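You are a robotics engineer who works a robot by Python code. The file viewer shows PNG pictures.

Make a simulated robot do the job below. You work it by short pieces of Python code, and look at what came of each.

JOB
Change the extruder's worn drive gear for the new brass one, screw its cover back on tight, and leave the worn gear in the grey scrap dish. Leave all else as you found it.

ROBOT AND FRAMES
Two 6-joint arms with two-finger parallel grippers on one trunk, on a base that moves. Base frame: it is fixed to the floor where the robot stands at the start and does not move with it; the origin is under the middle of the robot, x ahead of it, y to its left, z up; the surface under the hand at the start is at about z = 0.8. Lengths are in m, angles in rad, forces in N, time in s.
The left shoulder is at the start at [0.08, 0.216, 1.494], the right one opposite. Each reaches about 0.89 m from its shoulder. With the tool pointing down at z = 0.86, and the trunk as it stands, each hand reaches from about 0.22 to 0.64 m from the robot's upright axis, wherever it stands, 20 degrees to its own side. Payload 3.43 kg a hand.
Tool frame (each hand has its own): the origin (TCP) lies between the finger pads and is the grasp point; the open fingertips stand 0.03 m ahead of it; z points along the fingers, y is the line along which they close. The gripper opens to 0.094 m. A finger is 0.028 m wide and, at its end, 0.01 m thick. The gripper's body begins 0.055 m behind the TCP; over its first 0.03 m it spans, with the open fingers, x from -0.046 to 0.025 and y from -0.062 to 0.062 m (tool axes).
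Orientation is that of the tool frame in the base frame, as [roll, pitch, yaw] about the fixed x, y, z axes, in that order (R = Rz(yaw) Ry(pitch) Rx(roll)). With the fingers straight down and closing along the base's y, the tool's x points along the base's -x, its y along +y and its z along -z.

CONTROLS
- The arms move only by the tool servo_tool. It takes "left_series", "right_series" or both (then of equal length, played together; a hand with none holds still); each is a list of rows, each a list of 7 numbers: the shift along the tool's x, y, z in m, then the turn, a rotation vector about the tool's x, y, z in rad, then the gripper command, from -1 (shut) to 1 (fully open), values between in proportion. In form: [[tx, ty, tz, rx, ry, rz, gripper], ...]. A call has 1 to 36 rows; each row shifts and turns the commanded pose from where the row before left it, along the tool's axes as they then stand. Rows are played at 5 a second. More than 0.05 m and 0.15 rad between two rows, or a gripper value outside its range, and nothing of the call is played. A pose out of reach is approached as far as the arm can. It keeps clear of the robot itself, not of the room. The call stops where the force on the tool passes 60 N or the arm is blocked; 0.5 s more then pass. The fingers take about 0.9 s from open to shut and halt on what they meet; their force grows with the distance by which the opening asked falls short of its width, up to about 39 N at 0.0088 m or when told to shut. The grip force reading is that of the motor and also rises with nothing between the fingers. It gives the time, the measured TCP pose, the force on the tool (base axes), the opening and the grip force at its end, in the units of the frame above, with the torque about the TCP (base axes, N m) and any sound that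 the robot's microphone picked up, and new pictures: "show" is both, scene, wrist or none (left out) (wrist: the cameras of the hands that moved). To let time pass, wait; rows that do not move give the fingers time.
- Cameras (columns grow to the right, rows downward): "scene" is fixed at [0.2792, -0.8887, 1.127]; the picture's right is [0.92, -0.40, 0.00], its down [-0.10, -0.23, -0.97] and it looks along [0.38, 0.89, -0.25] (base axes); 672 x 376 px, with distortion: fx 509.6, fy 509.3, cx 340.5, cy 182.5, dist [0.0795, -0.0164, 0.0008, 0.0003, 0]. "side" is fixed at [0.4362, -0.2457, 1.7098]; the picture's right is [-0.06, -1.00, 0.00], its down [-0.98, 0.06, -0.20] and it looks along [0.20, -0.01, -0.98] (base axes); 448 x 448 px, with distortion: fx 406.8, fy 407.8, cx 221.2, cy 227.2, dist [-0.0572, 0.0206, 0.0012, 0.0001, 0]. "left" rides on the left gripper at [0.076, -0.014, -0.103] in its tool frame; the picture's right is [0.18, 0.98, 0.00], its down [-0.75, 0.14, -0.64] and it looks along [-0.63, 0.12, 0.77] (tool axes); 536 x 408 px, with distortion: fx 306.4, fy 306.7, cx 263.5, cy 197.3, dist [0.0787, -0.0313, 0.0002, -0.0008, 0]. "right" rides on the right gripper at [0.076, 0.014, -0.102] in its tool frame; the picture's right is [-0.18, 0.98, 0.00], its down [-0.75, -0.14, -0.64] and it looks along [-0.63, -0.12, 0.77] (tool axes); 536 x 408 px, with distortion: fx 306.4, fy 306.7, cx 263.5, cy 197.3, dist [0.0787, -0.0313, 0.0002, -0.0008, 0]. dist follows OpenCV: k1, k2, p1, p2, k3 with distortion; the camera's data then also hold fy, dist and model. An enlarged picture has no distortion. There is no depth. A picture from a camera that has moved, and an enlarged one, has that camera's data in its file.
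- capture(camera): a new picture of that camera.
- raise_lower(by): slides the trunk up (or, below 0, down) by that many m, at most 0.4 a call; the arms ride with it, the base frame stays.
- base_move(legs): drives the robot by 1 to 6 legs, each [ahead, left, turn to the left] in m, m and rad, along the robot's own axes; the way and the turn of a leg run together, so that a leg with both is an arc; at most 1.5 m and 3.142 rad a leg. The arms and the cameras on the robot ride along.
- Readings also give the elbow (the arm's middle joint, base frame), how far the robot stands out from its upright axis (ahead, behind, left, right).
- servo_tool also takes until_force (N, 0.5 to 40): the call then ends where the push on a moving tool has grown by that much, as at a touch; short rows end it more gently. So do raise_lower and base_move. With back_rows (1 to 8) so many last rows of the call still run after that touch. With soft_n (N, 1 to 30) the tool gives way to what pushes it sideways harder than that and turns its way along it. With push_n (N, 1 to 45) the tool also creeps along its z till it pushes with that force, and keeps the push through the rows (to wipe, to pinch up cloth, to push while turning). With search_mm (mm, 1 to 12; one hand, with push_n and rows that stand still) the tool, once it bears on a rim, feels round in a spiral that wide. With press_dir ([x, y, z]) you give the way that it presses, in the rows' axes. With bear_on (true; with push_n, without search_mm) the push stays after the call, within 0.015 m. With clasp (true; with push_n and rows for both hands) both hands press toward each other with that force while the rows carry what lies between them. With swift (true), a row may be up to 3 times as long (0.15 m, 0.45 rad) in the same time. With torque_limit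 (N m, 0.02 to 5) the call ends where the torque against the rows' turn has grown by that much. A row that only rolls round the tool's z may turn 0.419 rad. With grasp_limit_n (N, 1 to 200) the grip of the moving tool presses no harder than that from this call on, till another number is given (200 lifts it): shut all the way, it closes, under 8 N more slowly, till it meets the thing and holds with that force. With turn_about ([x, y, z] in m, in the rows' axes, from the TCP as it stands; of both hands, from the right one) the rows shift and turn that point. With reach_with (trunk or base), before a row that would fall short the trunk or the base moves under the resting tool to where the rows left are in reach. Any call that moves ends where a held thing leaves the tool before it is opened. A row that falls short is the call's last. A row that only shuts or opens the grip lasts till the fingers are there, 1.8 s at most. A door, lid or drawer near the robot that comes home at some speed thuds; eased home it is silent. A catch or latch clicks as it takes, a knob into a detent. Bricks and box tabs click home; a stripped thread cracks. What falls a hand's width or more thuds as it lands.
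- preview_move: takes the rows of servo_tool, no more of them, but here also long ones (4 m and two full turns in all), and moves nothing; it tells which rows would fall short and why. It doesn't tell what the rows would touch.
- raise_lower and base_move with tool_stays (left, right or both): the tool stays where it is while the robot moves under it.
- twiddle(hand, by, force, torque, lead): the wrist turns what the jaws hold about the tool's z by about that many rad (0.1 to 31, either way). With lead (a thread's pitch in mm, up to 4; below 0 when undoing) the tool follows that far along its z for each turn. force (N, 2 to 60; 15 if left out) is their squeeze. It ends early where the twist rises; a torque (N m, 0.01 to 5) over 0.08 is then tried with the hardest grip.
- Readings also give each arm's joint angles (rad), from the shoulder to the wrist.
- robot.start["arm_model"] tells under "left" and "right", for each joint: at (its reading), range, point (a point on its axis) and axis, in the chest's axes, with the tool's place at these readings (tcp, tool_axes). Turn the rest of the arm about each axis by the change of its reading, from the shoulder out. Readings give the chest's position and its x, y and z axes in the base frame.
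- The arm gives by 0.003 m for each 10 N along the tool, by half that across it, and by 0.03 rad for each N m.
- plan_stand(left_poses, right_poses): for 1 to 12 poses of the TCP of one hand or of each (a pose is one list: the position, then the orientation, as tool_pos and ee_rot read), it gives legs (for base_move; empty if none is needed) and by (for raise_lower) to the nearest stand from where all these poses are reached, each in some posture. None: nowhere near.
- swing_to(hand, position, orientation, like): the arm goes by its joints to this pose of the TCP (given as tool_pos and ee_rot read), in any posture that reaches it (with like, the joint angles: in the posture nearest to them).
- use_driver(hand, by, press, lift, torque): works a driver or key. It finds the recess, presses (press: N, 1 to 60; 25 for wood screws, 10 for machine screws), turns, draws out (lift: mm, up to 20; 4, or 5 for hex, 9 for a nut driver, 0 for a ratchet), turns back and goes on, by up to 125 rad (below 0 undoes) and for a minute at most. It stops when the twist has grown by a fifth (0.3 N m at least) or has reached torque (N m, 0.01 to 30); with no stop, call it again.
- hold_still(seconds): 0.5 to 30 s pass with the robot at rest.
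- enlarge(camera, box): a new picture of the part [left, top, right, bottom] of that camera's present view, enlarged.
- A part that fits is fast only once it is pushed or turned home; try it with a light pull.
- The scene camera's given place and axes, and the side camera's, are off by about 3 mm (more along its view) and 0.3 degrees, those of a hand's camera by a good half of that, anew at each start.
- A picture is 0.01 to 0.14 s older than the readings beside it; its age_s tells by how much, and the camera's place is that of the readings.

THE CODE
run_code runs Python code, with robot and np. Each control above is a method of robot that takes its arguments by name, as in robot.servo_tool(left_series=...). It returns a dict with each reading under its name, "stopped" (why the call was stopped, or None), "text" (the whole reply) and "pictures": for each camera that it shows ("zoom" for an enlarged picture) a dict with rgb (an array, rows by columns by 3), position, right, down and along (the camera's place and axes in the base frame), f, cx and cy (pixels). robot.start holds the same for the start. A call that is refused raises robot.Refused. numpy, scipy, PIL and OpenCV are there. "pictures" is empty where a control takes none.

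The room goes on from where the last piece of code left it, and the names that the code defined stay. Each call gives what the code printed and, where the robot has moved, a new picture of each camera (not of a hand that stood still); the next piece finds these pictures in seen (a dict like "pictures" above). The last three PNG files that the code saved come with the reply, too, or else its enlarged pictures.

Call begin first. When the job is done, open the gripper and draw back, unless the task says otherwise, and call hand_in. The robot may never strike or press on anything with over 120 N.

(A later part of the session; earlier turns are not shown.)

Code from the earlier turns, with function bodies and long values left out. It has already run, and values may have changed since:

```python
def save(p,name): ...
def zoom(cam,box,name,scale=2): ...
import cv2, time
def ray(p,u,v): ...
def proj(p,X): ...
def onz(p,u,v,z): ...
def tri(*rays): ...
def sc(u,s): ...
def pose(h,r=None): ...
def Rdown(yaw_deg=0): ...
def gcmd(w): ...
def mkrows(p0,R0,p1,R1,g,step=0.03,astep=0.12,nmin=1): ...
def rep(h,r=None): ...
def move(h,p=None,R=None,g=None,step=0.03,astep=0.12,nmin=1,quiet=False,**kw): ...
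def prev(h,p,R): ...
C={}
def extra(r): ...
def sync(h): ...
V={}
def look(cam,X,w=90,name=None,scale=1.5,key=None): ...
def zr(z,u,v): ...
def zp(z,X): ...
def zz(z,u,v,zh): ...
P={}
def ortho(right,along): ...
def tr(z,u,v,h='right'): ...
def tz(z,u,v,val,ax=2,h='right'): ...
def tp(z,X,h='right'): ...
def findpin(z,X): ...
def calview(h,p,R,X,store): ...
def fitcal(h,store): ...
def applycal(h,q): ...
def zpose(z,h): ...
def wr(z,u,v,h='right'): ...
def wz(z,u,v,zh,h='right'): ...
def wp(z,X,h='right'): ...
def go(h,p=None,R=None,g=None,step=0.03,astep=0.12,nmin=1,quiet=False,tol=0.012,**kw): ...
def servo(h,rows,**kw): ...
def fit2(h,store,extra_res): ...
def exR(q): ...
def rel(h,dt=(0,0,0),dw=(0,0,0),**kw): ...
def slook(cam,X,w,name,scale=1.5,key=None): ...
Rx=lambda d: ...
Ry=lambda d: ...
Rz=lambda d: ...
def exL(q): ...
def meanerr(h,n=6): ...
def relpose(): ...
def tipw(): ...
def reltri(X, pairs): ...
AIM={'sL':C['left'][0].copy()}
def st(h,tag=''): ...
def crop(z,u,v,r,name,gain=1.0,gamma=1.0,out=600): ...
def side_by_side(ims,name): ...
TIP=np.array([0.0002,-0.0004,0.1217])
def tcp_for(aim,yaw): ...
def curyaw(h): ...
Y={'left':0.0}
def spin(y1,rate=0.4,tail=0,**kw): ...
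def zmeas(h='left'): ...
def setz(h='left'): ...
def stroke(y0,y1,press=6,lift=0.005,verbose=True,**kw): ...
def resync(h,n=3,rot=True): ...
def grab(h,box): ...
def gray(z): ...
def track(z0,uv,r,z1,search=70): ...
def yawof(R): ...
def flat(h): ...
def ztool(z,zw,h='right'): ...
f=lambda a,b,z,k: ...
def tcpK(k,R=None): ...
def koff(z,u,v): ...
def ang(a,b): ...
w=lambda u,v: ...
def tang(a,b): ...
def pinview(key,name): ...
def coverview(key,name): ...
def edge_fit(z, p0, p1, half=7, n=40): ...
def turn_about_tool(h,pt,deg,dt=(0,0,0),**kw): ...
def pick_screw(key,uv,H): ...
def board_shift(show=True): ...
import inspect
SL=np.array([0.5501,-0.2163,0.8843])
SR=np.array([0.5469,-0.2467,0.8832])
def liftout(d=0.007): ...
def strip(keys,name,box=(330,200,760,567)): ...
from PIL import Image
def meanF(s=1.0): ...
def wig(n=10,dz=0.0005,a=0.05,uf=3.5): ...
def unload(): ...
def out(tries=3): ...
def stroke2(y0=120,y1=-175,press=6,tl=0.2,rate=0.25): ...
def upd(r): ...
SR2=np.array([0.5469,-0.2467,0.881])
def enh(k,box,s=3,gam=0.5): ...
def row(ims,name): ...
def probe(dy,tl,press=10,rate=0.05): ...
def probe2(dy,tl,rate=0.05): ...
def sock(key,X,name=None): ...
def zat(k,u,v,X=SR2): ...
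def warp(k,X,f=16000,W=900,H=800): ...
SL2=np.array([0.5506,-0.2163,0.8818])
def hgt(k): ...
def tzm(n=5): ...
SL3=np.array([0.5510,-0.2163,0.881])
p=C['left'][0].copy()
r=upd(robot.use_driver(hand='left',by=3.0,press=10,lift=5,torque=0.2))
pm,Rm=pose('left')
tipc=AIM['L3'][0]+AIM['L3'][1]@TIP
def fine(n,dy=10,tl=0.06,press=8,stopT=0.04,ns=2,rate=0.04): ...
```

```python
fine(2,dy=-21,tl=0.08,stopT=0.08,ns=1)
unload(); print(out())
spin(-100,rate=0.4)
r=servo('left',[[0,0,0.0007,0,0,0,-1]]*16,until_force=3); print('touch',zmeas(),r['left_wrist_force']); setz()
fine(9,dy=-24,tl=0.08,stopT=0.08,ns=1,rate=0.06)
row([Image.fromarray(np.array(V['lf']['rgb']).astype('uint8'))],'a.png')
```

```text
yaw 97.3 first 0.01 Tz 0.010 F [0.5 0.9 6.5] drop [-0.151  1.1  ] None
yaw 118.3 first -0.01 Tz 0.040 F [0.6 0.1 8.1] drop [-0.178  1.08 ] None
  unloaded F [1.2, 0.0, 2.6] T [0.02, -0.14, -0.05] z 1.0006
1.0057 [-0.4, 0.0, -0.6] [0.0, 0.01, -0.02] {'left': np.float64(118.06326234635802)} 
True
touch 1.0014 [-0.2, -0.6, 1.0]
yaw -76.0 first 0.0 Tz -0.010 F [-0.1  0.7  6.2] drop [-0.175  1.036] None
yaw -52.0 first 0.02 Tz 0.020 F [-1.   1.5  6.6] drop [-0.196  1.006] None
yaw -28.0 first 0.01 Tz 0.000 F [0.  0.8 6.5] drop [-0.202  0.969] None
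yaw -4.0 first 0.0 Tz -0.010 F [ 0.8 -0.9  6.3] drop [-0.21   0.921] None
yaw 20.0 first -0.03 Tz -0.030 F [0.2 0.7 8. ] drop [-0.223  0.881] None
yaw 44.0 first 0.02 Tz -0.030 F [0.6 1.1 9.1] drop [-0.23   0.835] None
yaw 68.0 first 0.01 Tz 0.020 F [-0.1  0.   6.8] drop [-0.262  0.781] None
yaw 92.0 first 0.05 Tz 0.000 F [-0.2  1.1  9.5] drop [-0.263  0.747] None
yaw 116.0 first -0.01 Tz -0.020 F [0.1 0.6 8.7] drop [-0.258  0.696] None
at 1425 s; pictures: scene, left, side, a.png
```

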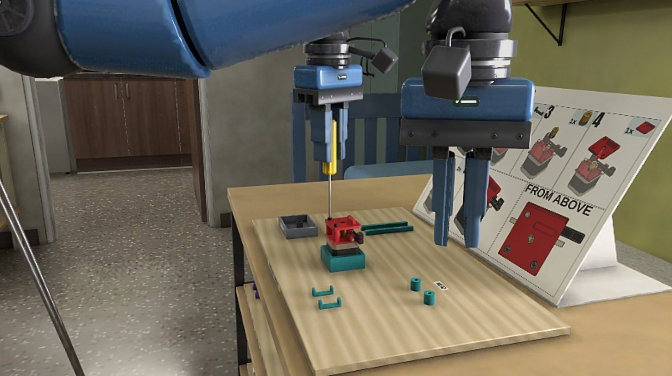

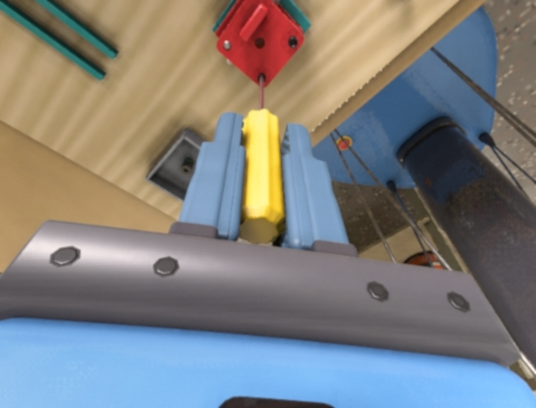

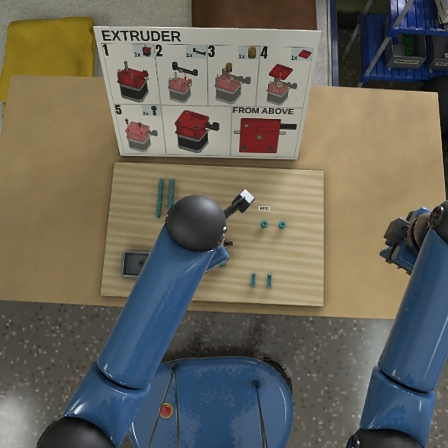

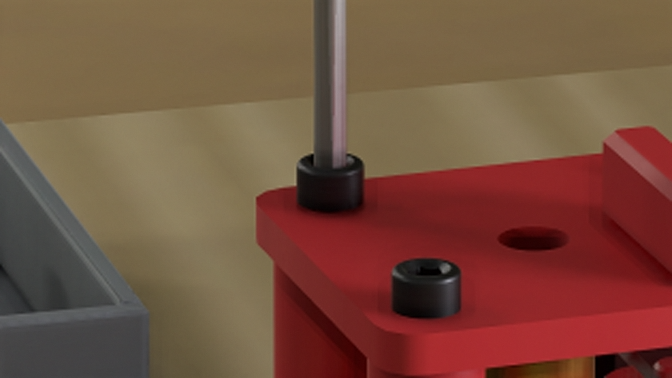

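```python
unload(); print(out())
spin(120,rate=0.3)
p=C['left'][0].copy(); p[2]=1.014; go('left',p,quiet=True)
AIM['L4']=C['left'][0].copy()
go('left',C['left'][0]+[SR[0]-SL[0],SR[1]-SL[1],0],step=0.01)
SR3=SR2+[0.0005,0,0]
im0=sock('r20',SR3)
p=C['left'][0].copy(); p[2]=1.005; go('left',p,step=0.002)
look('left',SR3,50,'a.png',1.5,'r21')
slook('scene',SR+[0,0,0.000],24,'b.png',1.5,'r21s')
row([im0],'c.png')
```

```text
unloaded F [-0.1, 0.3, 2.4] T [-0.01, -0.11, 0.03] z 1.0014
1.0024 [-0.3, -0.3, 1.9] [0.03, 0.03, -0.01] {'left': np.float64(118.52162858246267)} stopped in row 5 (left hand): the force on the tool changed by as much as was asked; the commanded pose now lies on the row's line, as far along as the tool got
1.0074 [-0.2, 0.9, -0.5] [0.03, 0.0, -0.01] {'left': np.float64(118.52162858246267)} 
True
left t 1437.0 pos [ 0.5459 -0.2477  1.0147] err [-1.9 -1.7  0.7] mrad [ 4. -9. -3.] F [ 0.7  0.  -0.3] op 0.019 gf 39.9 
left t 1438.5 pos [ 0.5463 -0.2484  1.0049] err [-1.5 -2.4 -0.1] mrad [ 3. -7. -3.] F [0.1 0.5 0.2] op 0.019 gf 38.6
at 1438 s; pictures: scene, left, side, a.png, b.png, c.png
```

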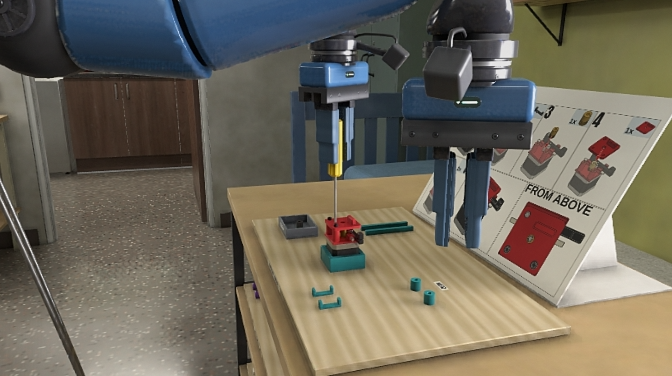

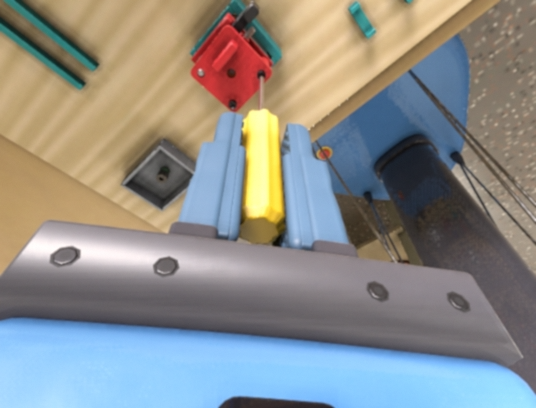

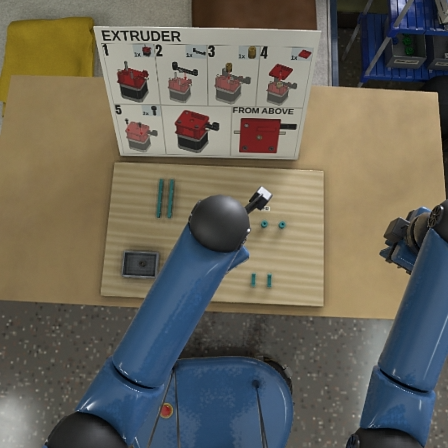

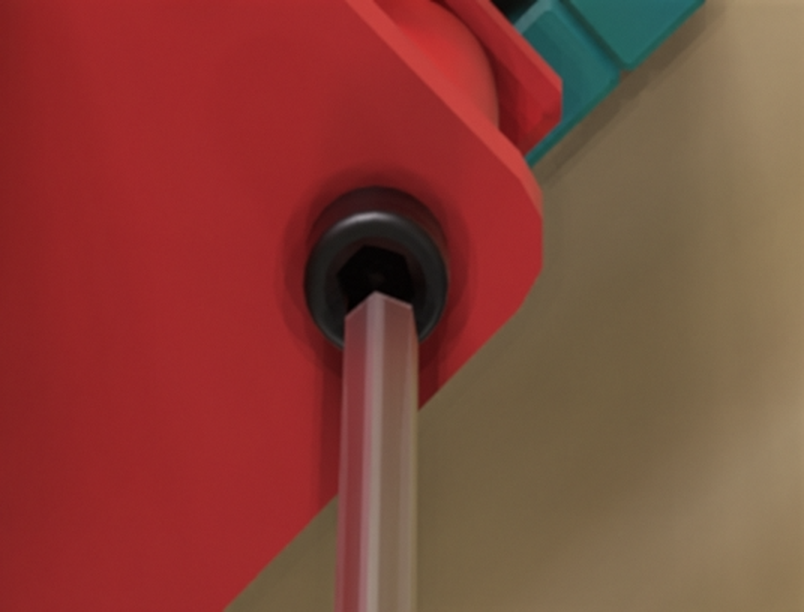

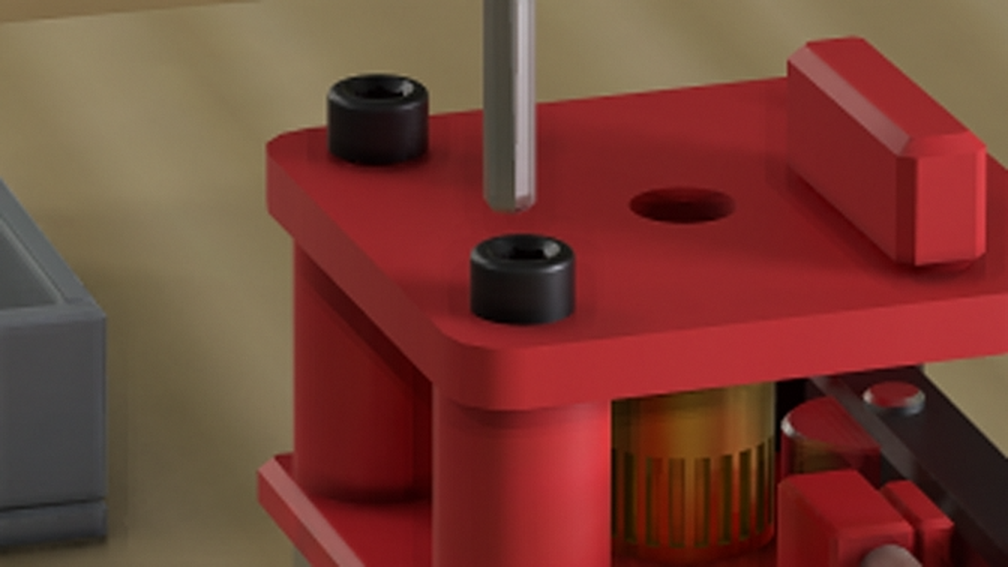

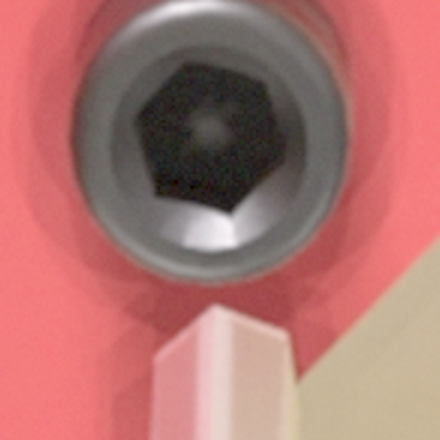

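```python
off,res=reltri(SR3,[(wr('r21',377,282,'left'),wr('r21',379,317,'left')),(zr('r21s',523,250),zr('r21s',510,206))])
print(off*1000,res)
rel('left',dw=[-0.8*off[0],-0.8*off[1],0],nmin=2,quiet=True)
r=servo('left',[[0,0,0.0007,0,0,0,-1]]*16,until_force=3); print('touch',zmeas(),r['left_wrist_force']); setz()
r=servo('left',[[0,0,0,0,0,0,-1]]*5,push_n=8); setz()
r=probe(42,0.1,press=8,rate=0.05)
unload(); print(out())
p=C['left'][0].copy(); p[2]=1.014; go('left',p,quiet=True)
spin(120,rate=0.3)
SR3=SR3+[0.0003,-0.001,0]
row([im0,sock('r22',SR3)],'c.png')
```

```text
[-0.5838  0.4287  2.7642] [0.0001 0.0001]
touch 1.0008 [-0.5, 0.1, 0.8]
yaw 120.0 -> 78.0 z 1.0 F [-1.8, 1.5, 7.8] T [0.1, 0.07, 0.03] op 0.019 None
  unloaded F [0.0, 0.4, 1.5] T [0.01, 0.01, -0.01] z 1.0001
1.0028 [-0.1, -0.3, -0.6] [0.0, 0.0, 0.02] {'left': np.float64(77.66973778963498)} stopped in row 8 (left hand): the force on the tool changed by as much as was asked; the commanded pose now lies on the row's line, as far along as the tool got
1.0088 [0.6, 1.1, -0.3] [0.0, -0.03, -0.06] {'left': np.float64(77.8989209076873)} 
True
at 1458 s; pictures: scene, left, side, c.png
```

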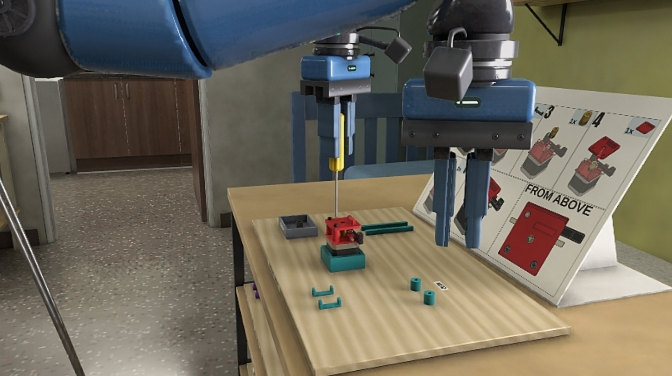

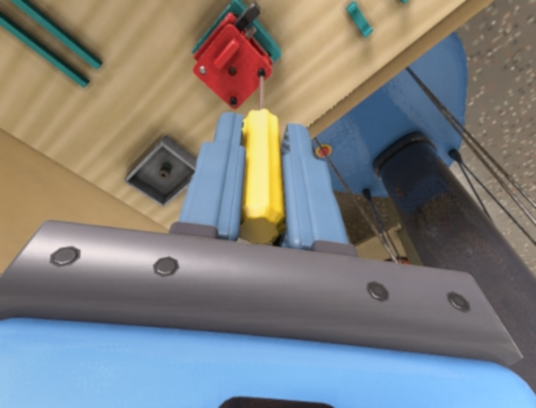

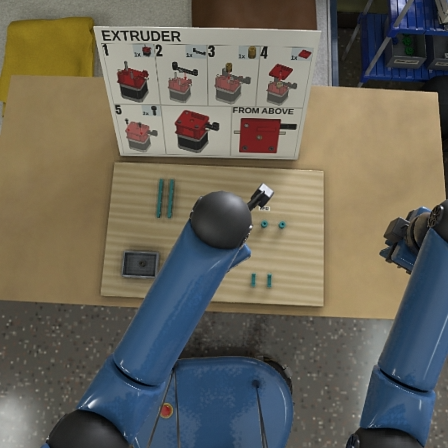

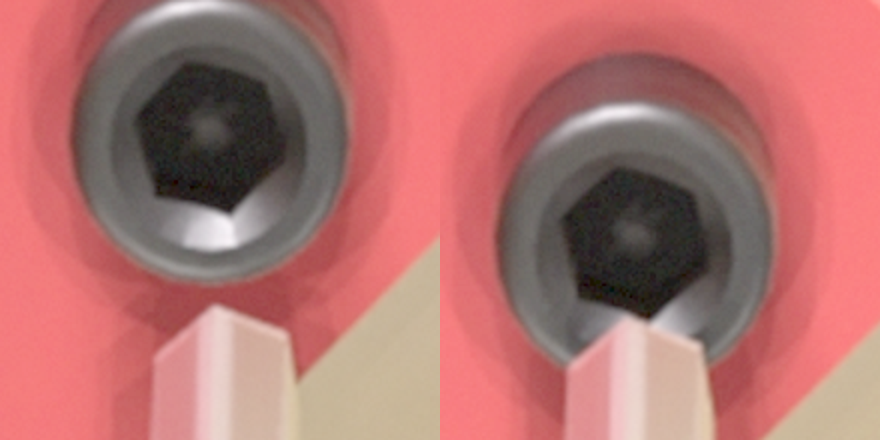

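```python
import linecache
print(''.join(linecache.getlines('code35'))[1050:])
Xc=np.array([0.5485,-0.2315,0.880])
row([warp(k,Xc,f=14000,W=420,H=520) for k in ['t9s','t10s','t11s']],'a.png')
row([warp(k,Xc,f=14000,W=420,H=520) for k in ['t3s','t5s','t7s']],'b.png')
row([enh('t9',(int(448/1.7*1.5)-70,int(341/1.7*1.5)-70,int(448/1.7*1.5)+70,int(341/1.7*1.5)+70),3),enh('t2',(int(455/1.7*1.5)-70,int(319/1.7*1.5)-70,int(455/1.7*1.5)+70,int(319/1.7*1.5)+70),3),enh('t5',(int(655/1.7*1.5)-70,int(411/1.7*1.5)-70,int(655/1.7*1.5)+70,int(411/1.7*1.5)+70),3)],'c.png')
```

```text
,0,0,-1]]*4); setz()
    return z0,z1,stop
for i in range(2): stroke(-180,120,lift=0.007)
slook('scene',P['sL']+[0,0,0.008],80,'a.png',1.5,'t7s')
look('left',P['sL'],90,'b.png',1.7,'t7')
at 1458 s; pictures: a.png, b.png, c.png
```

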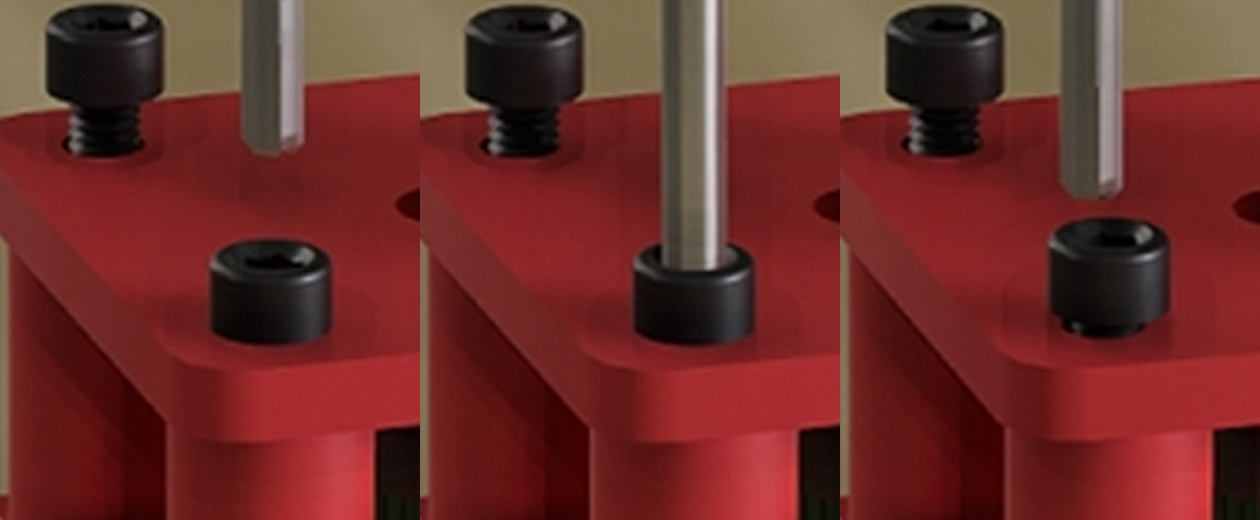

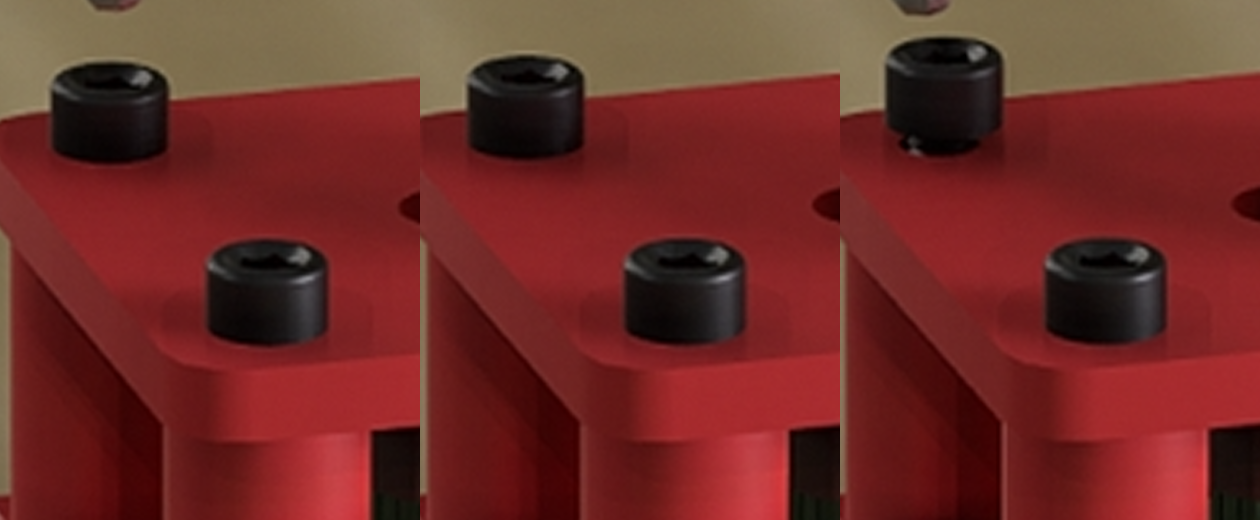

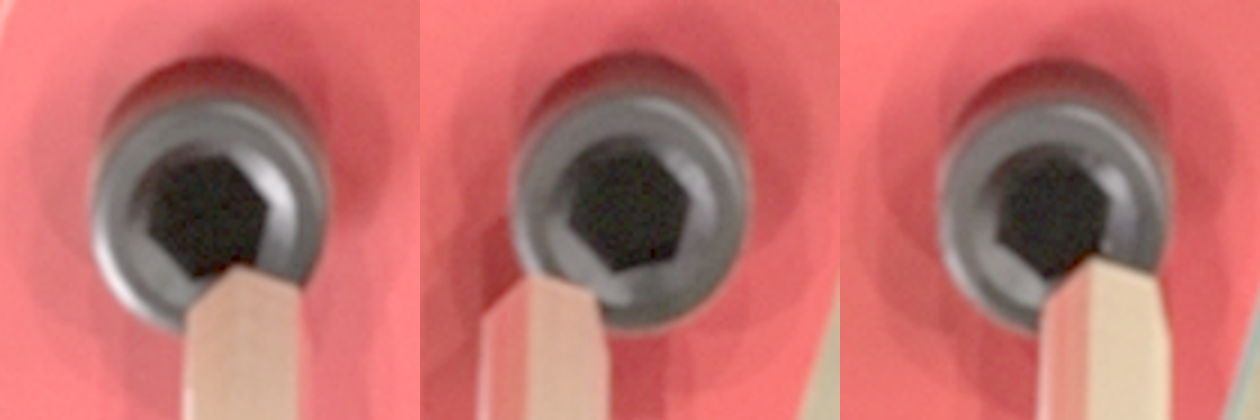

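```python
def W0(k,X,f=16000,W=1300,H=800): return cv2.cvtColor(np.array(warp(k,X,f=f,W=W,H=H)),cv2.COLOR_RGB2GRAY).astype('float32')
Xc=np.array([0.555,-0.2315,0.875])
im=warp('t3s',Xc,f=16000,W=1300,H=800); im.save('a.png')
im=warp('t9s',Xc,f=16000,W=1300,H=800); im.save('b.png')
```

```text
at 1458 s; pictures: a.png, b.png
```

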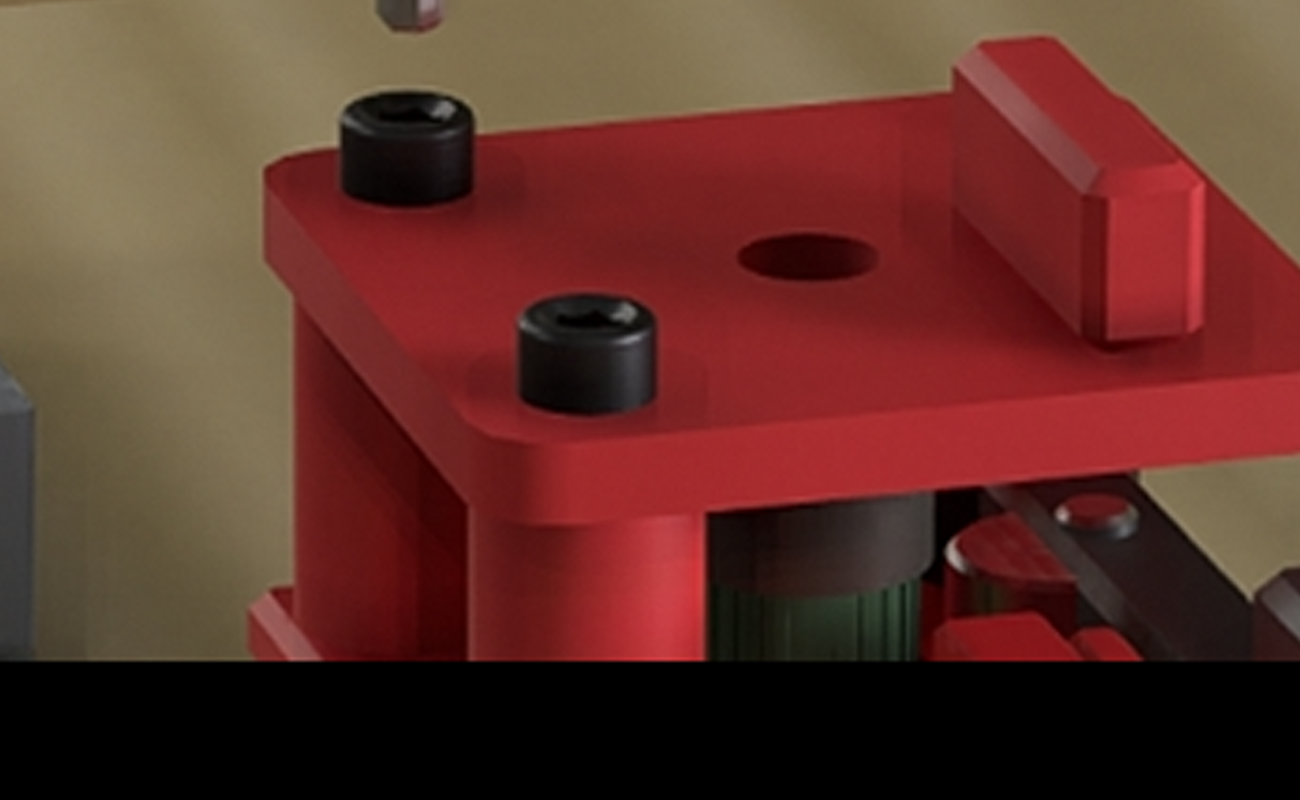

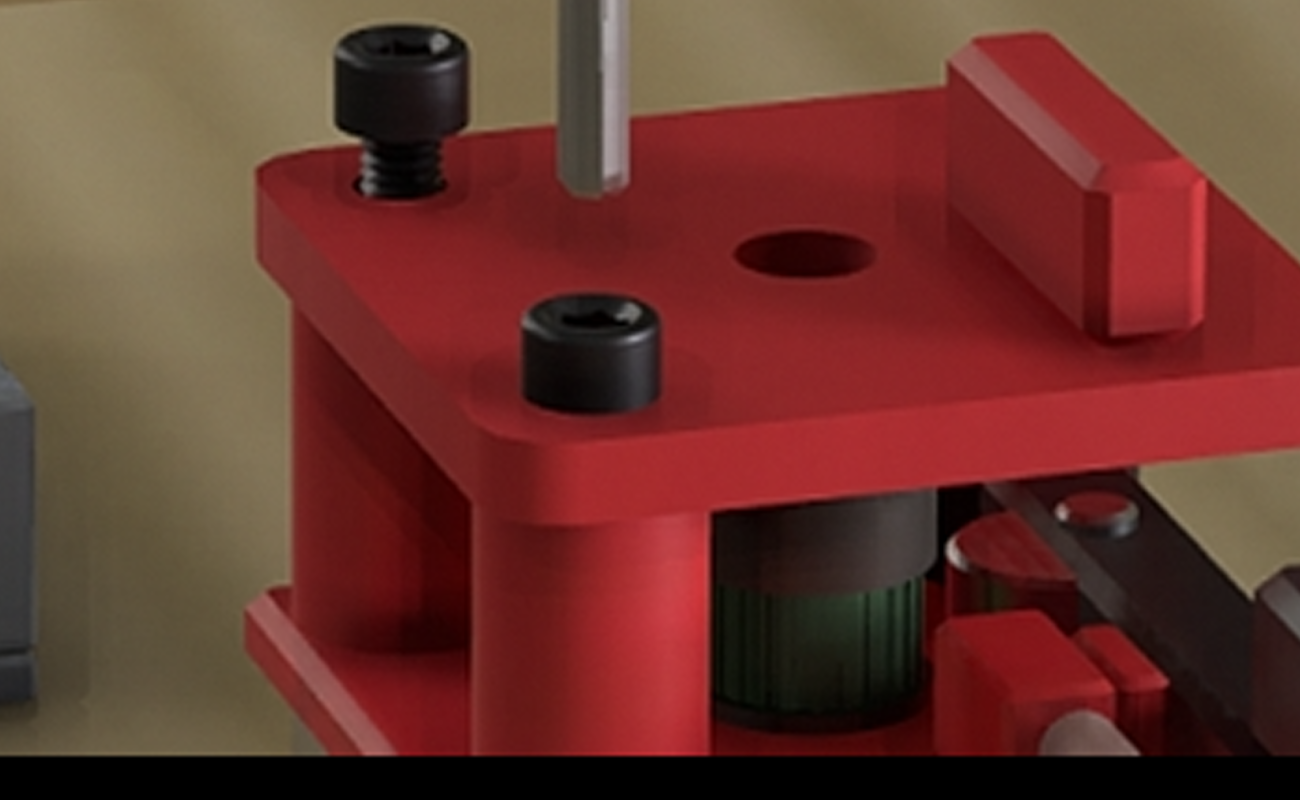

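```python
go('left',AIM['L4'],step=0.01)
p=C['left'][0].copy(); p[2]=1.0055; go('left',p,step=0.002)
look('left',SL3,50,'a.png',1.5,'l8')
slook('scene',SL2,40,'b.png',1.5,'l8s'); print(hgt('l8s'))
```

```text
left t 1459.1 pos [ 0.5498 -0.2188  1.0139] err [-1.2 -3.2 -0.1] mrad [ 9. -2. -6.] F [ 0.1  0.6 -0.2] op 0.019 gf 39.2 
left t 1460.6 pos [ 0.551  -0.218   1.0055] err [ 0.  -2.4  0. ] mrad [ 9. -1. -6.] F [0.3 0.2 0.2] op 0.019 gf 38.5 
[0.1378 0.6439]
at 1461 s; pictures: scene, left, side, a.png, b.png
```

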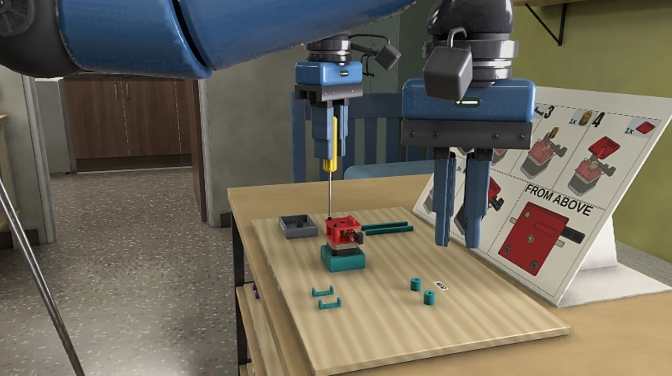

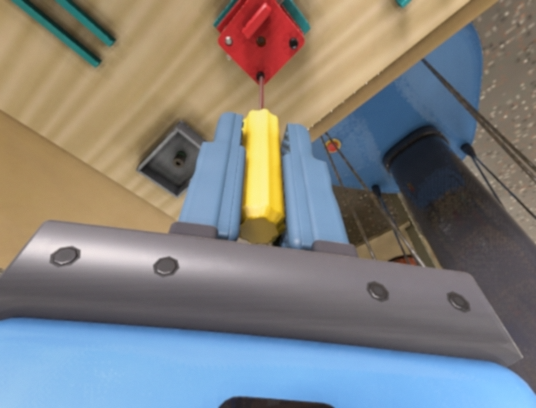

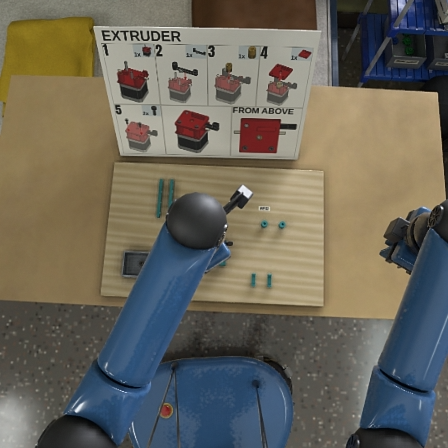

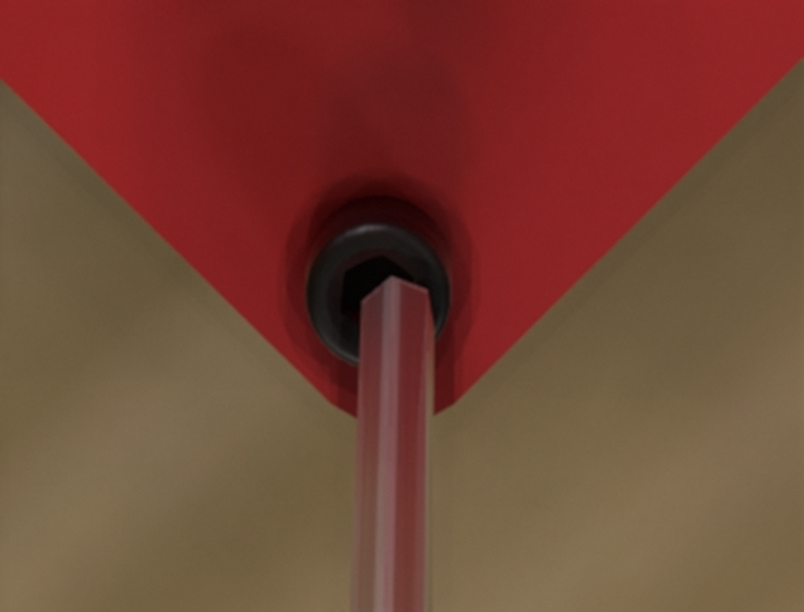

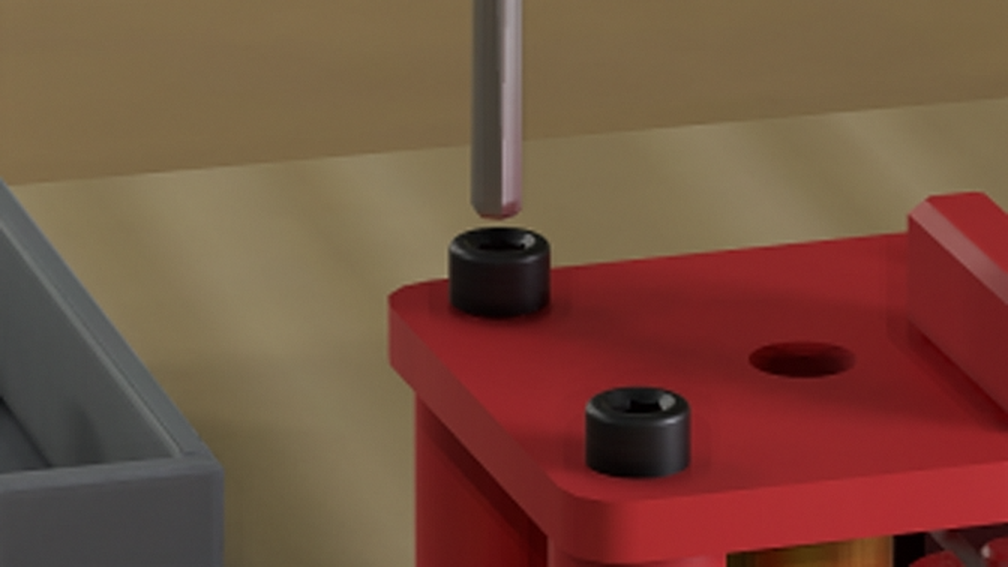

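```python
off,res=reltri(SL3,[(wr('l8',379,295,'left'),wr('l8',395,301,'left')),(zr('l8s',499,241),zr('l8s',497,213))])
print(off*1000,res)
rel('left',dw=[-0.8*off[0],-0.8*off[1],0],nmin=2,quiet=True)
r=servo('left',[[0,0,0.0007,0,0,0,-1]]*16,until_force=3); print('touch',zmeas(),r['left_wrist_force']); setz()
fine(6,dy=49,tl=0.15,press=10,stopT=0.12,ns=1,rate=0.08)
unload(); print(out())
p=C['left'][0].copy(); p[2]=1.014; go('left',p,quiet=True)
spin(120,rate=0.4)
imL0=sock('l9',SL3+[0.0005,-0.0007,0])
row([imL0],'a.png')
```

```text
[-0.357  -0.8005  2.1378] [0.0001 0.0001]
touch 1.0018 [-0.2, 0.1, 0.5]
yaw 71.0 first 0.03 Tz 0.000 F [-1.8  0.9 10.5] drop [0.147 0.733] None
yaw 22.0 first 0.01 Tz 0.020 F [-1.7  0.4  8.1] drop [0.182 0.824] None
yaw -27.0 first -0.01 Tz 0.010 F [-0.9 -0.1  9.1] drop [0.25  0.913] None
yaw -76.0 first -0.01 Tz 0.010 F [-1.5  0.6  8. ] drop [0.26  1.004] None
yaw -125.0 first 0.01 Tz 0.000 F [-0.5  1.3  8. ] drop [0.266 1.067] None
yaw -174.0 first 0.0 Tz 0.000 F [-1.1  1.3 10.9] drop [0.282 1.129] None
  unloaded F [-0.5, 0.1, 4.3] T [0.07, 0.03, -0.01] z 1.0012
1.0058 [0.7, 0.2, -0.7] [0.02, -0.01, -0.03] {'left': np.float64(-173.98394315112637)} 
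True
at 1494 s; pictures: scene, left, side, a.png
```

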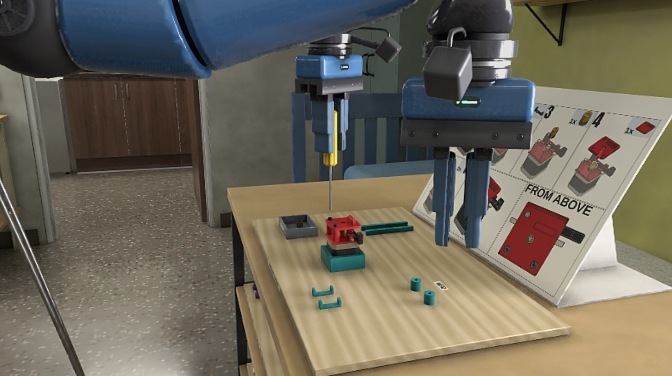

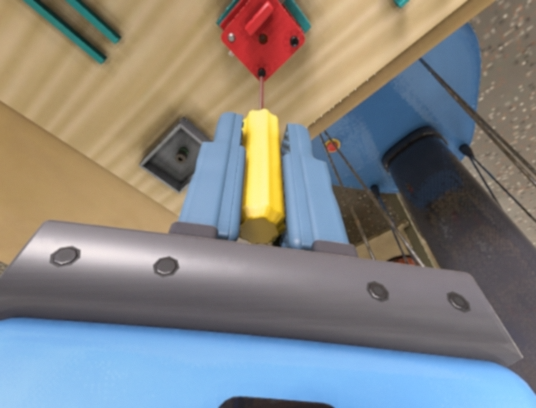

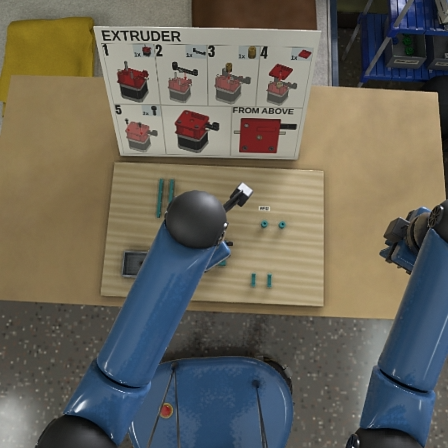

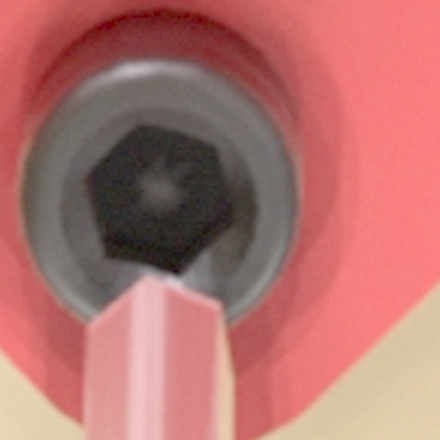

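```python
rel('left',dw=[-0.0005,0.0003,0],quiet=True)
r=servo('left',[[0,0,0.0008,0,0,0,-1]]*22,until_force=3); print('touch',zmeas(),r['left_wrist_force']); setz()
r=servo('left',[[0,0,0,0,0,0,-1]]*5,push_n=10); setz()
def run(n,dy,press,tl=0.15,rate=0.05):
    T=[]
    for i in range(n):
        r=spin(Y['left']-dy,rate=rate,tail=0,push_n=press,torque_limit=tl); setz(); T.append(r['left_torque'][2])
        if r['stopped']: print('STOP',Y['left'],r['stopped']); break
    slook('scene',SL2,40,'tmp.jpg',1.5,'lf')
    print('yaw %.0f'%Y['left'],'press',press,'Tz',T,'mean %.3f'%np.mean(T),'F',r['left_wrist_force'],'Txy',r['left_torque'][:2],'drop',hgt('lf').round(3))
    return r
r=run(9,12,10)
if not r['stopped']: r=run(9,12,10)
unload(); print(out())
p=C['left'][0].copy(); p[2]=1.014; go('left',p,quiet=True)
spin(120,rate=0.4)
imL1=sock('l10',SL3+[0.0005,-0.0007,0])
row([imL0,imL1],'a.png')
```

```text
touch 1.0009 [1.2, -0.2, -0.6]
yaw 12 press 10 Tz [0.06, 0.07, 0.04, 0.05, 0.03, 0.0, 0.01, -0.01, 0.06] mean 0.034 F [-0.2, -0.4, 10.4] Txy [0.04, 0.06] drop [0.674 1.139]
yaw -96 press 10 Tz [-0.01, 0.06, 0.02, 0.02, 0.02, 0.04, 0.02, 0.01, 0.03] mean 0.023 F [-0.1, 0.5, 10.3] Txy [0.07, -0.01] drop [0.862 1.141]
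  unloaded F [-0.6, -0.3, 4.2] T [-0.1, 0.04, 0.01] z 1.0001
1.0019 [0.2, -0.4, -2.9] [-0.04, -0.06, 0.02] {'left': np.float64(-94.45740118696808)} stopped in row 8 (left hand): the force on the tool changed by as much as was asked; the commanded pose now lies on the row's line, as far along as the tool got
1.0066 [-1.3, 0.5, -0.4] [0.01, -0.02, 0.01] {'left': np.float64(-94.4574011869681)} 
True
at 1538 s; pictures: scene, side, a.png
```

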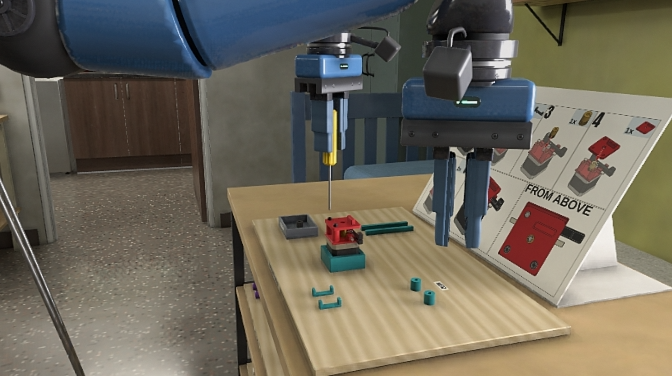

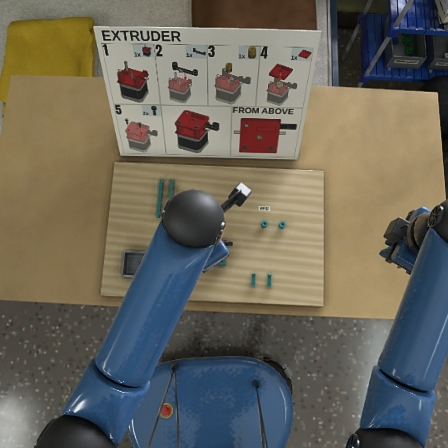

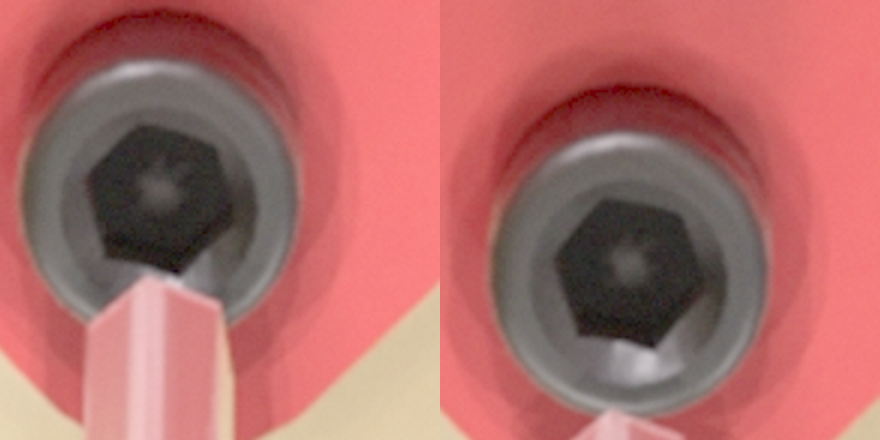

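```python
r=servo('left',[[0,0,0.0008,0,0,0,-1]]*22,until_force=3); print('touch',zmeas(),r['left_wrist_force']); setz()
r=run(2,12,10)
r=servo('left',[[0,0,0,0,0,0,-1]]*5,push_n=18); setz()
r=run(7,12,18,tl=0.15)
for i in range(3):
    rr=upd(robot.hold_still(seconds=0.5))
    if rr['left_wrist_force'][2]<8: break
    servo('left',[[0,0,-0.0007,0,0,0,-1]]*2)
unload(); print(out())
p=C['left'][0].copy(); p[2]=1.014; go('left',p,quiet=True)
spin(120,rate=0.4)
imL2=sock('l11',SL3+[0.0005,-0.0007,0])
row([imL1,imL2],'a.png')
```

```text
touch 0.9993 [0.4, 0.5, 0.8]
yaw 96 press 10 Tz [0.02, 0.07] mean 0.045 F [1.2, 0.3, 11.1] Txy [0.03, -0.08] drop [0.313 1.164]
yaw 12 press 18 Tz [0.1, 0.04, 0.06, 0.02, 0.05, 0.09, 0.1] mean 0.066 F [-0.8, -0.2, 18.9] Txy [-0.06, 0.07] drop [0.667 1.17 ]
  unloaded F [-0.2, 1.2, 5.0] T [0.0, -0.08, 0.01] z 1.0005
1.0007 [0.4, -0.3, -2.3] [-0.02, -0.11, -0.01] {'left': np.float64(13.89953519157435)} stopped in row 5 (left hand): the force on the tool changed by as much as was asked; the commanded pose now lies on the row's line, as far along as the tool got
1.0022 [1.1, -0.3, -4.0] [-0.11, -0.07, 0.01] {'left': np.float64(15.50381701794066)} stopped in row 8 (left hand): the force on the tool changed by as much as was asked; the commanded pose now lies on the row's line, as far along as the tool got
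1.005 [0.3, 0.3, -0.2] [-0.02, 0.01, -0.03] {'left': np.float64(16.191366372097647)} stopped in row 6 (left hand): the force on the tool changed by as much as was asked; the commanded pose now lies on the row's line, as far along as the tool got
False
at 1574 s; pictures: scene, side, a.png
```

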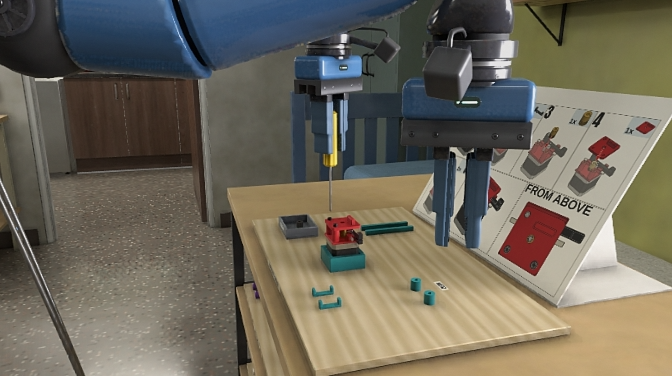

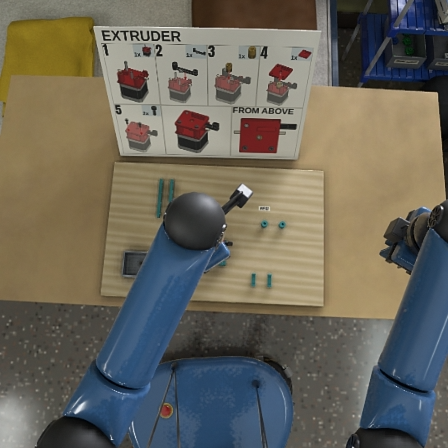

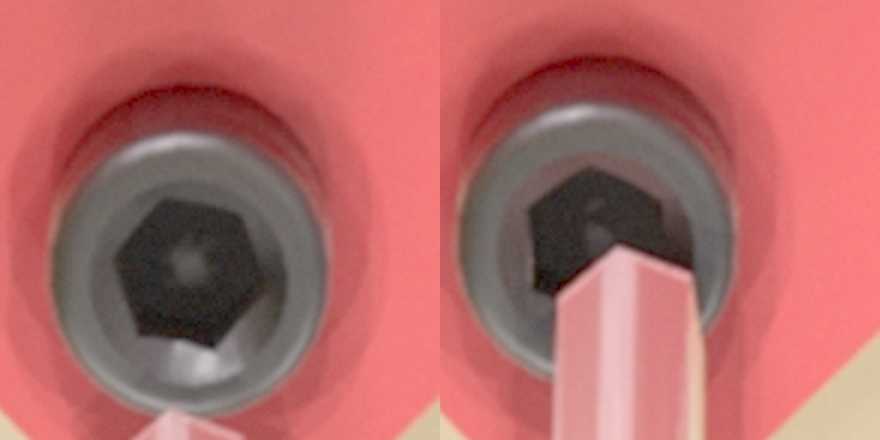

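```python
slook('scene',P['hole']-[0,0,0.025],120,'a.png',1.5,'fin1')
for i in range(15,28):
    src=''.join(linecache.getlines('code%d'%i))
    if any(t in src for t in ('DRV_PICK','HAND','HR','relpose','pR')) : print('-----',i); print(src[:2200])
```

```text
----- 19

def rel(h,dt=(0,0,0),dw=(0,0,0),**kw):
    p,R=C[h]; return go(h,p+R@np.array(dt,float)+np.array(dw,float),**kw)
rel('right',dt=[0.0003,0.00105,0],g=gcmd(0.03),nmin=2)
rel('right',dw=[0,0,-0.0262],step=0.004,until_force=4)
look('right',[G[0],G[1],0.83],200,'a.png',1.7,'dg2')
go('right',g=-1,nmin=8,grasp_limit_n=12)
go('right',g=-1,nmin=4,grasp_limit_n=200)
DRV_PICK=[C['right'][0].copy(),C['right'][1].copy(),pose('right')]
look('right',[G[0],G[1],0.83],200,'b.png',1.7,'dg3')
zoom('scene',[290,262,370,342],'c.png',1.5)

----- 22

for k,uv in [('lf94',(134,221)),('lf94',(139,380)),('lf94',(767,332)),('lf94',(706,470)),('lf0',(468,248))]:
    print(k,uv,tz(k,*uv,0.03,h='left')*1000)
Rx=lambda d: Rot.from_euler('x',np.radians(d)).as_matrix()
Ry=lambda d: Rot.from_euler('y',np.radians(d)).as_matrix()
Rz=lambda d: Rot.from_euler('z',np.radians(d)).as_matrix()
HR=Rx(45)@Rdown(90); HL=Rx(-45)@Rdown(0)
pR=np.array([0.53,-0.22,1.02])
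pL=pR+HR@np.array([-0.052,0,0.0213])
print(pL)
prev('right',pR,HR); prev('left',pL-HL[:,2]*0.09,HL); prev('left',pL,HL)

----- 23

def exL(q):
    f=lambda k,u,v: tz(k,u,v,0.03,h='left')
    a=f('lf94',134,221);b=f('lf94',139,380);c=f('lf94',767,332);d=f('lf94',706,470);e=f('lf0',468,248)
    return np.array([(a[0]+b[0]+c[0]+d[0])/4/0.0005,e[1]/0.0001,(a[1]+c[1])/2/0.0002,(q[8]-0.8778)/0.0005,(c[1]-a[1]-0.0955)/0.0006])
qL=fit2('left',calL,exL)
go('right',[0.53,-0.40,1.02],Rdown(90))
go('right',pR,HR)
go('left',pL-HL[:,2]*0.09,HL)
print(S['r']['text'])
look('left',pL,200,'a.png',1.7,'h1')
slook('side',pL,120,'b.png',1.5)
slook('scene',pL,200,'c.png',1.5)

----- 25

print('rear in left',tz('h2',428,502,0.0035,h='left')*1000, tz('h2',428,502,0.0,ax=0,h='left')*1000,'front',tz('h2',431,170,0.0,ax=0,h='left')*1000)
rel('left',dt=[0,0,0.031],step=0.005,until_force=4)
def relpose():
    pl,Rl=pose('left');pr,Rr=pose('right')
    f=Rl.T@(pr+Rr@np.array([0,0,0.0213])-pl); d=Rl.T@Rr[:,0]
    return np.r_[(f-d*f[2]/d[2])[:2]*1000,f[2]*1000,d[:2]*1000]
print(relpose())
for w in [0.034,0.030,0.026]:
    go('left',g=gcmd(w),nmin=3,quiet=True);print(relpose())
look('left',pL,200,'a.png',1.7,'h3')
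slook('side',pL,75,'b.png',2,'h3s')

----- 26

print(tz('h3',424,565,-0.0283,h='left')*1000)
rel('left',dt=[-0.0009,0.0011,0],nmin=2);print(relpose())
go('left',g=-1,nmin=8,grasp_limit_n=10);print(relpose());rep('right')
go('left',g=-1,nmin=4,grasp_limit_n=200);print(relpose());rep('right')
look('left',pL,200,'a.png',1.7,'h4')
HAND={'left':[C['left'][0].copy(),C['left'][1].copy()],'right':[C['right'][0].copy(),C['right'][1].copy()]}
at 1574 s; pictures: a.png
```

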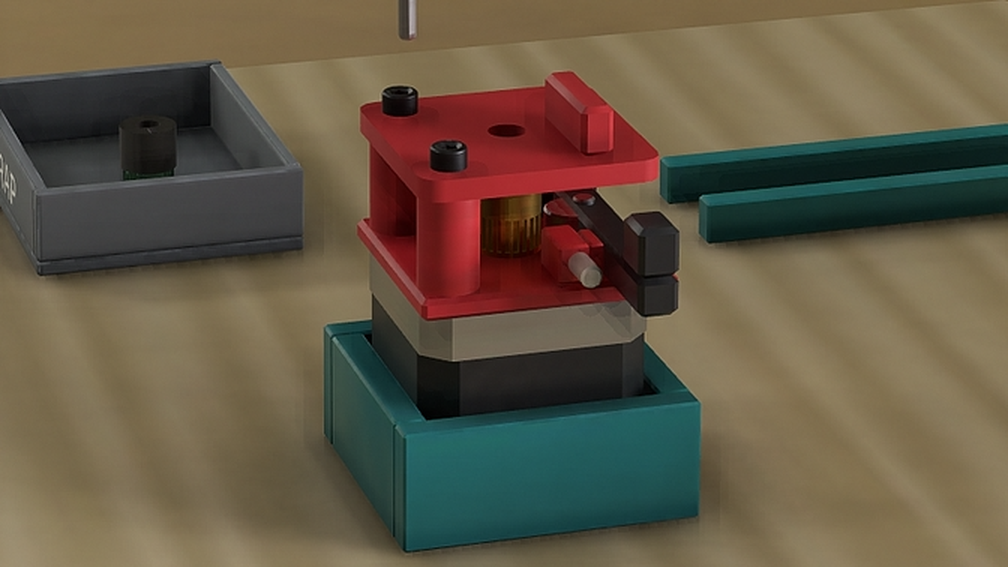

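```python
go('left',C['left'][0]+[SR[0]-SL[0],SR[1]-SL[1],0],step=0.01)
SR4=np.array([0.5474,-0.2474,0.881])
imR0=sock('r30',SR4)
p=C['left'][0].copy(); p[2]=1.005; go('left',p,step=0.002)
look('left',SR4,50,'a.png',1.5,'r31')
slook('scene',SR+[0,0,0.000],24,'b.png',1.5,'r31s')
row([imR0],'c.png')
```

```text
left t 1575.4 pos [ 0.5467 -0.2485  1.0141] err [-0.9 -3.4  0.1] mrad [ -0. -10.  -6.] F [0.2 0.9 0.2] op 0.019 gf 38.8 
left t 1576.9 pos [ 0.5472 -0.2497  1.0062] err [-0.4 -4.6  1.2] mrad [ -0. -10.  -6.] F [-0.5 -0.6 -0.7] op 0.019 gf 38.2
at 1577 s; pictures: scene, left, side, a.png, b.png, c.png
```

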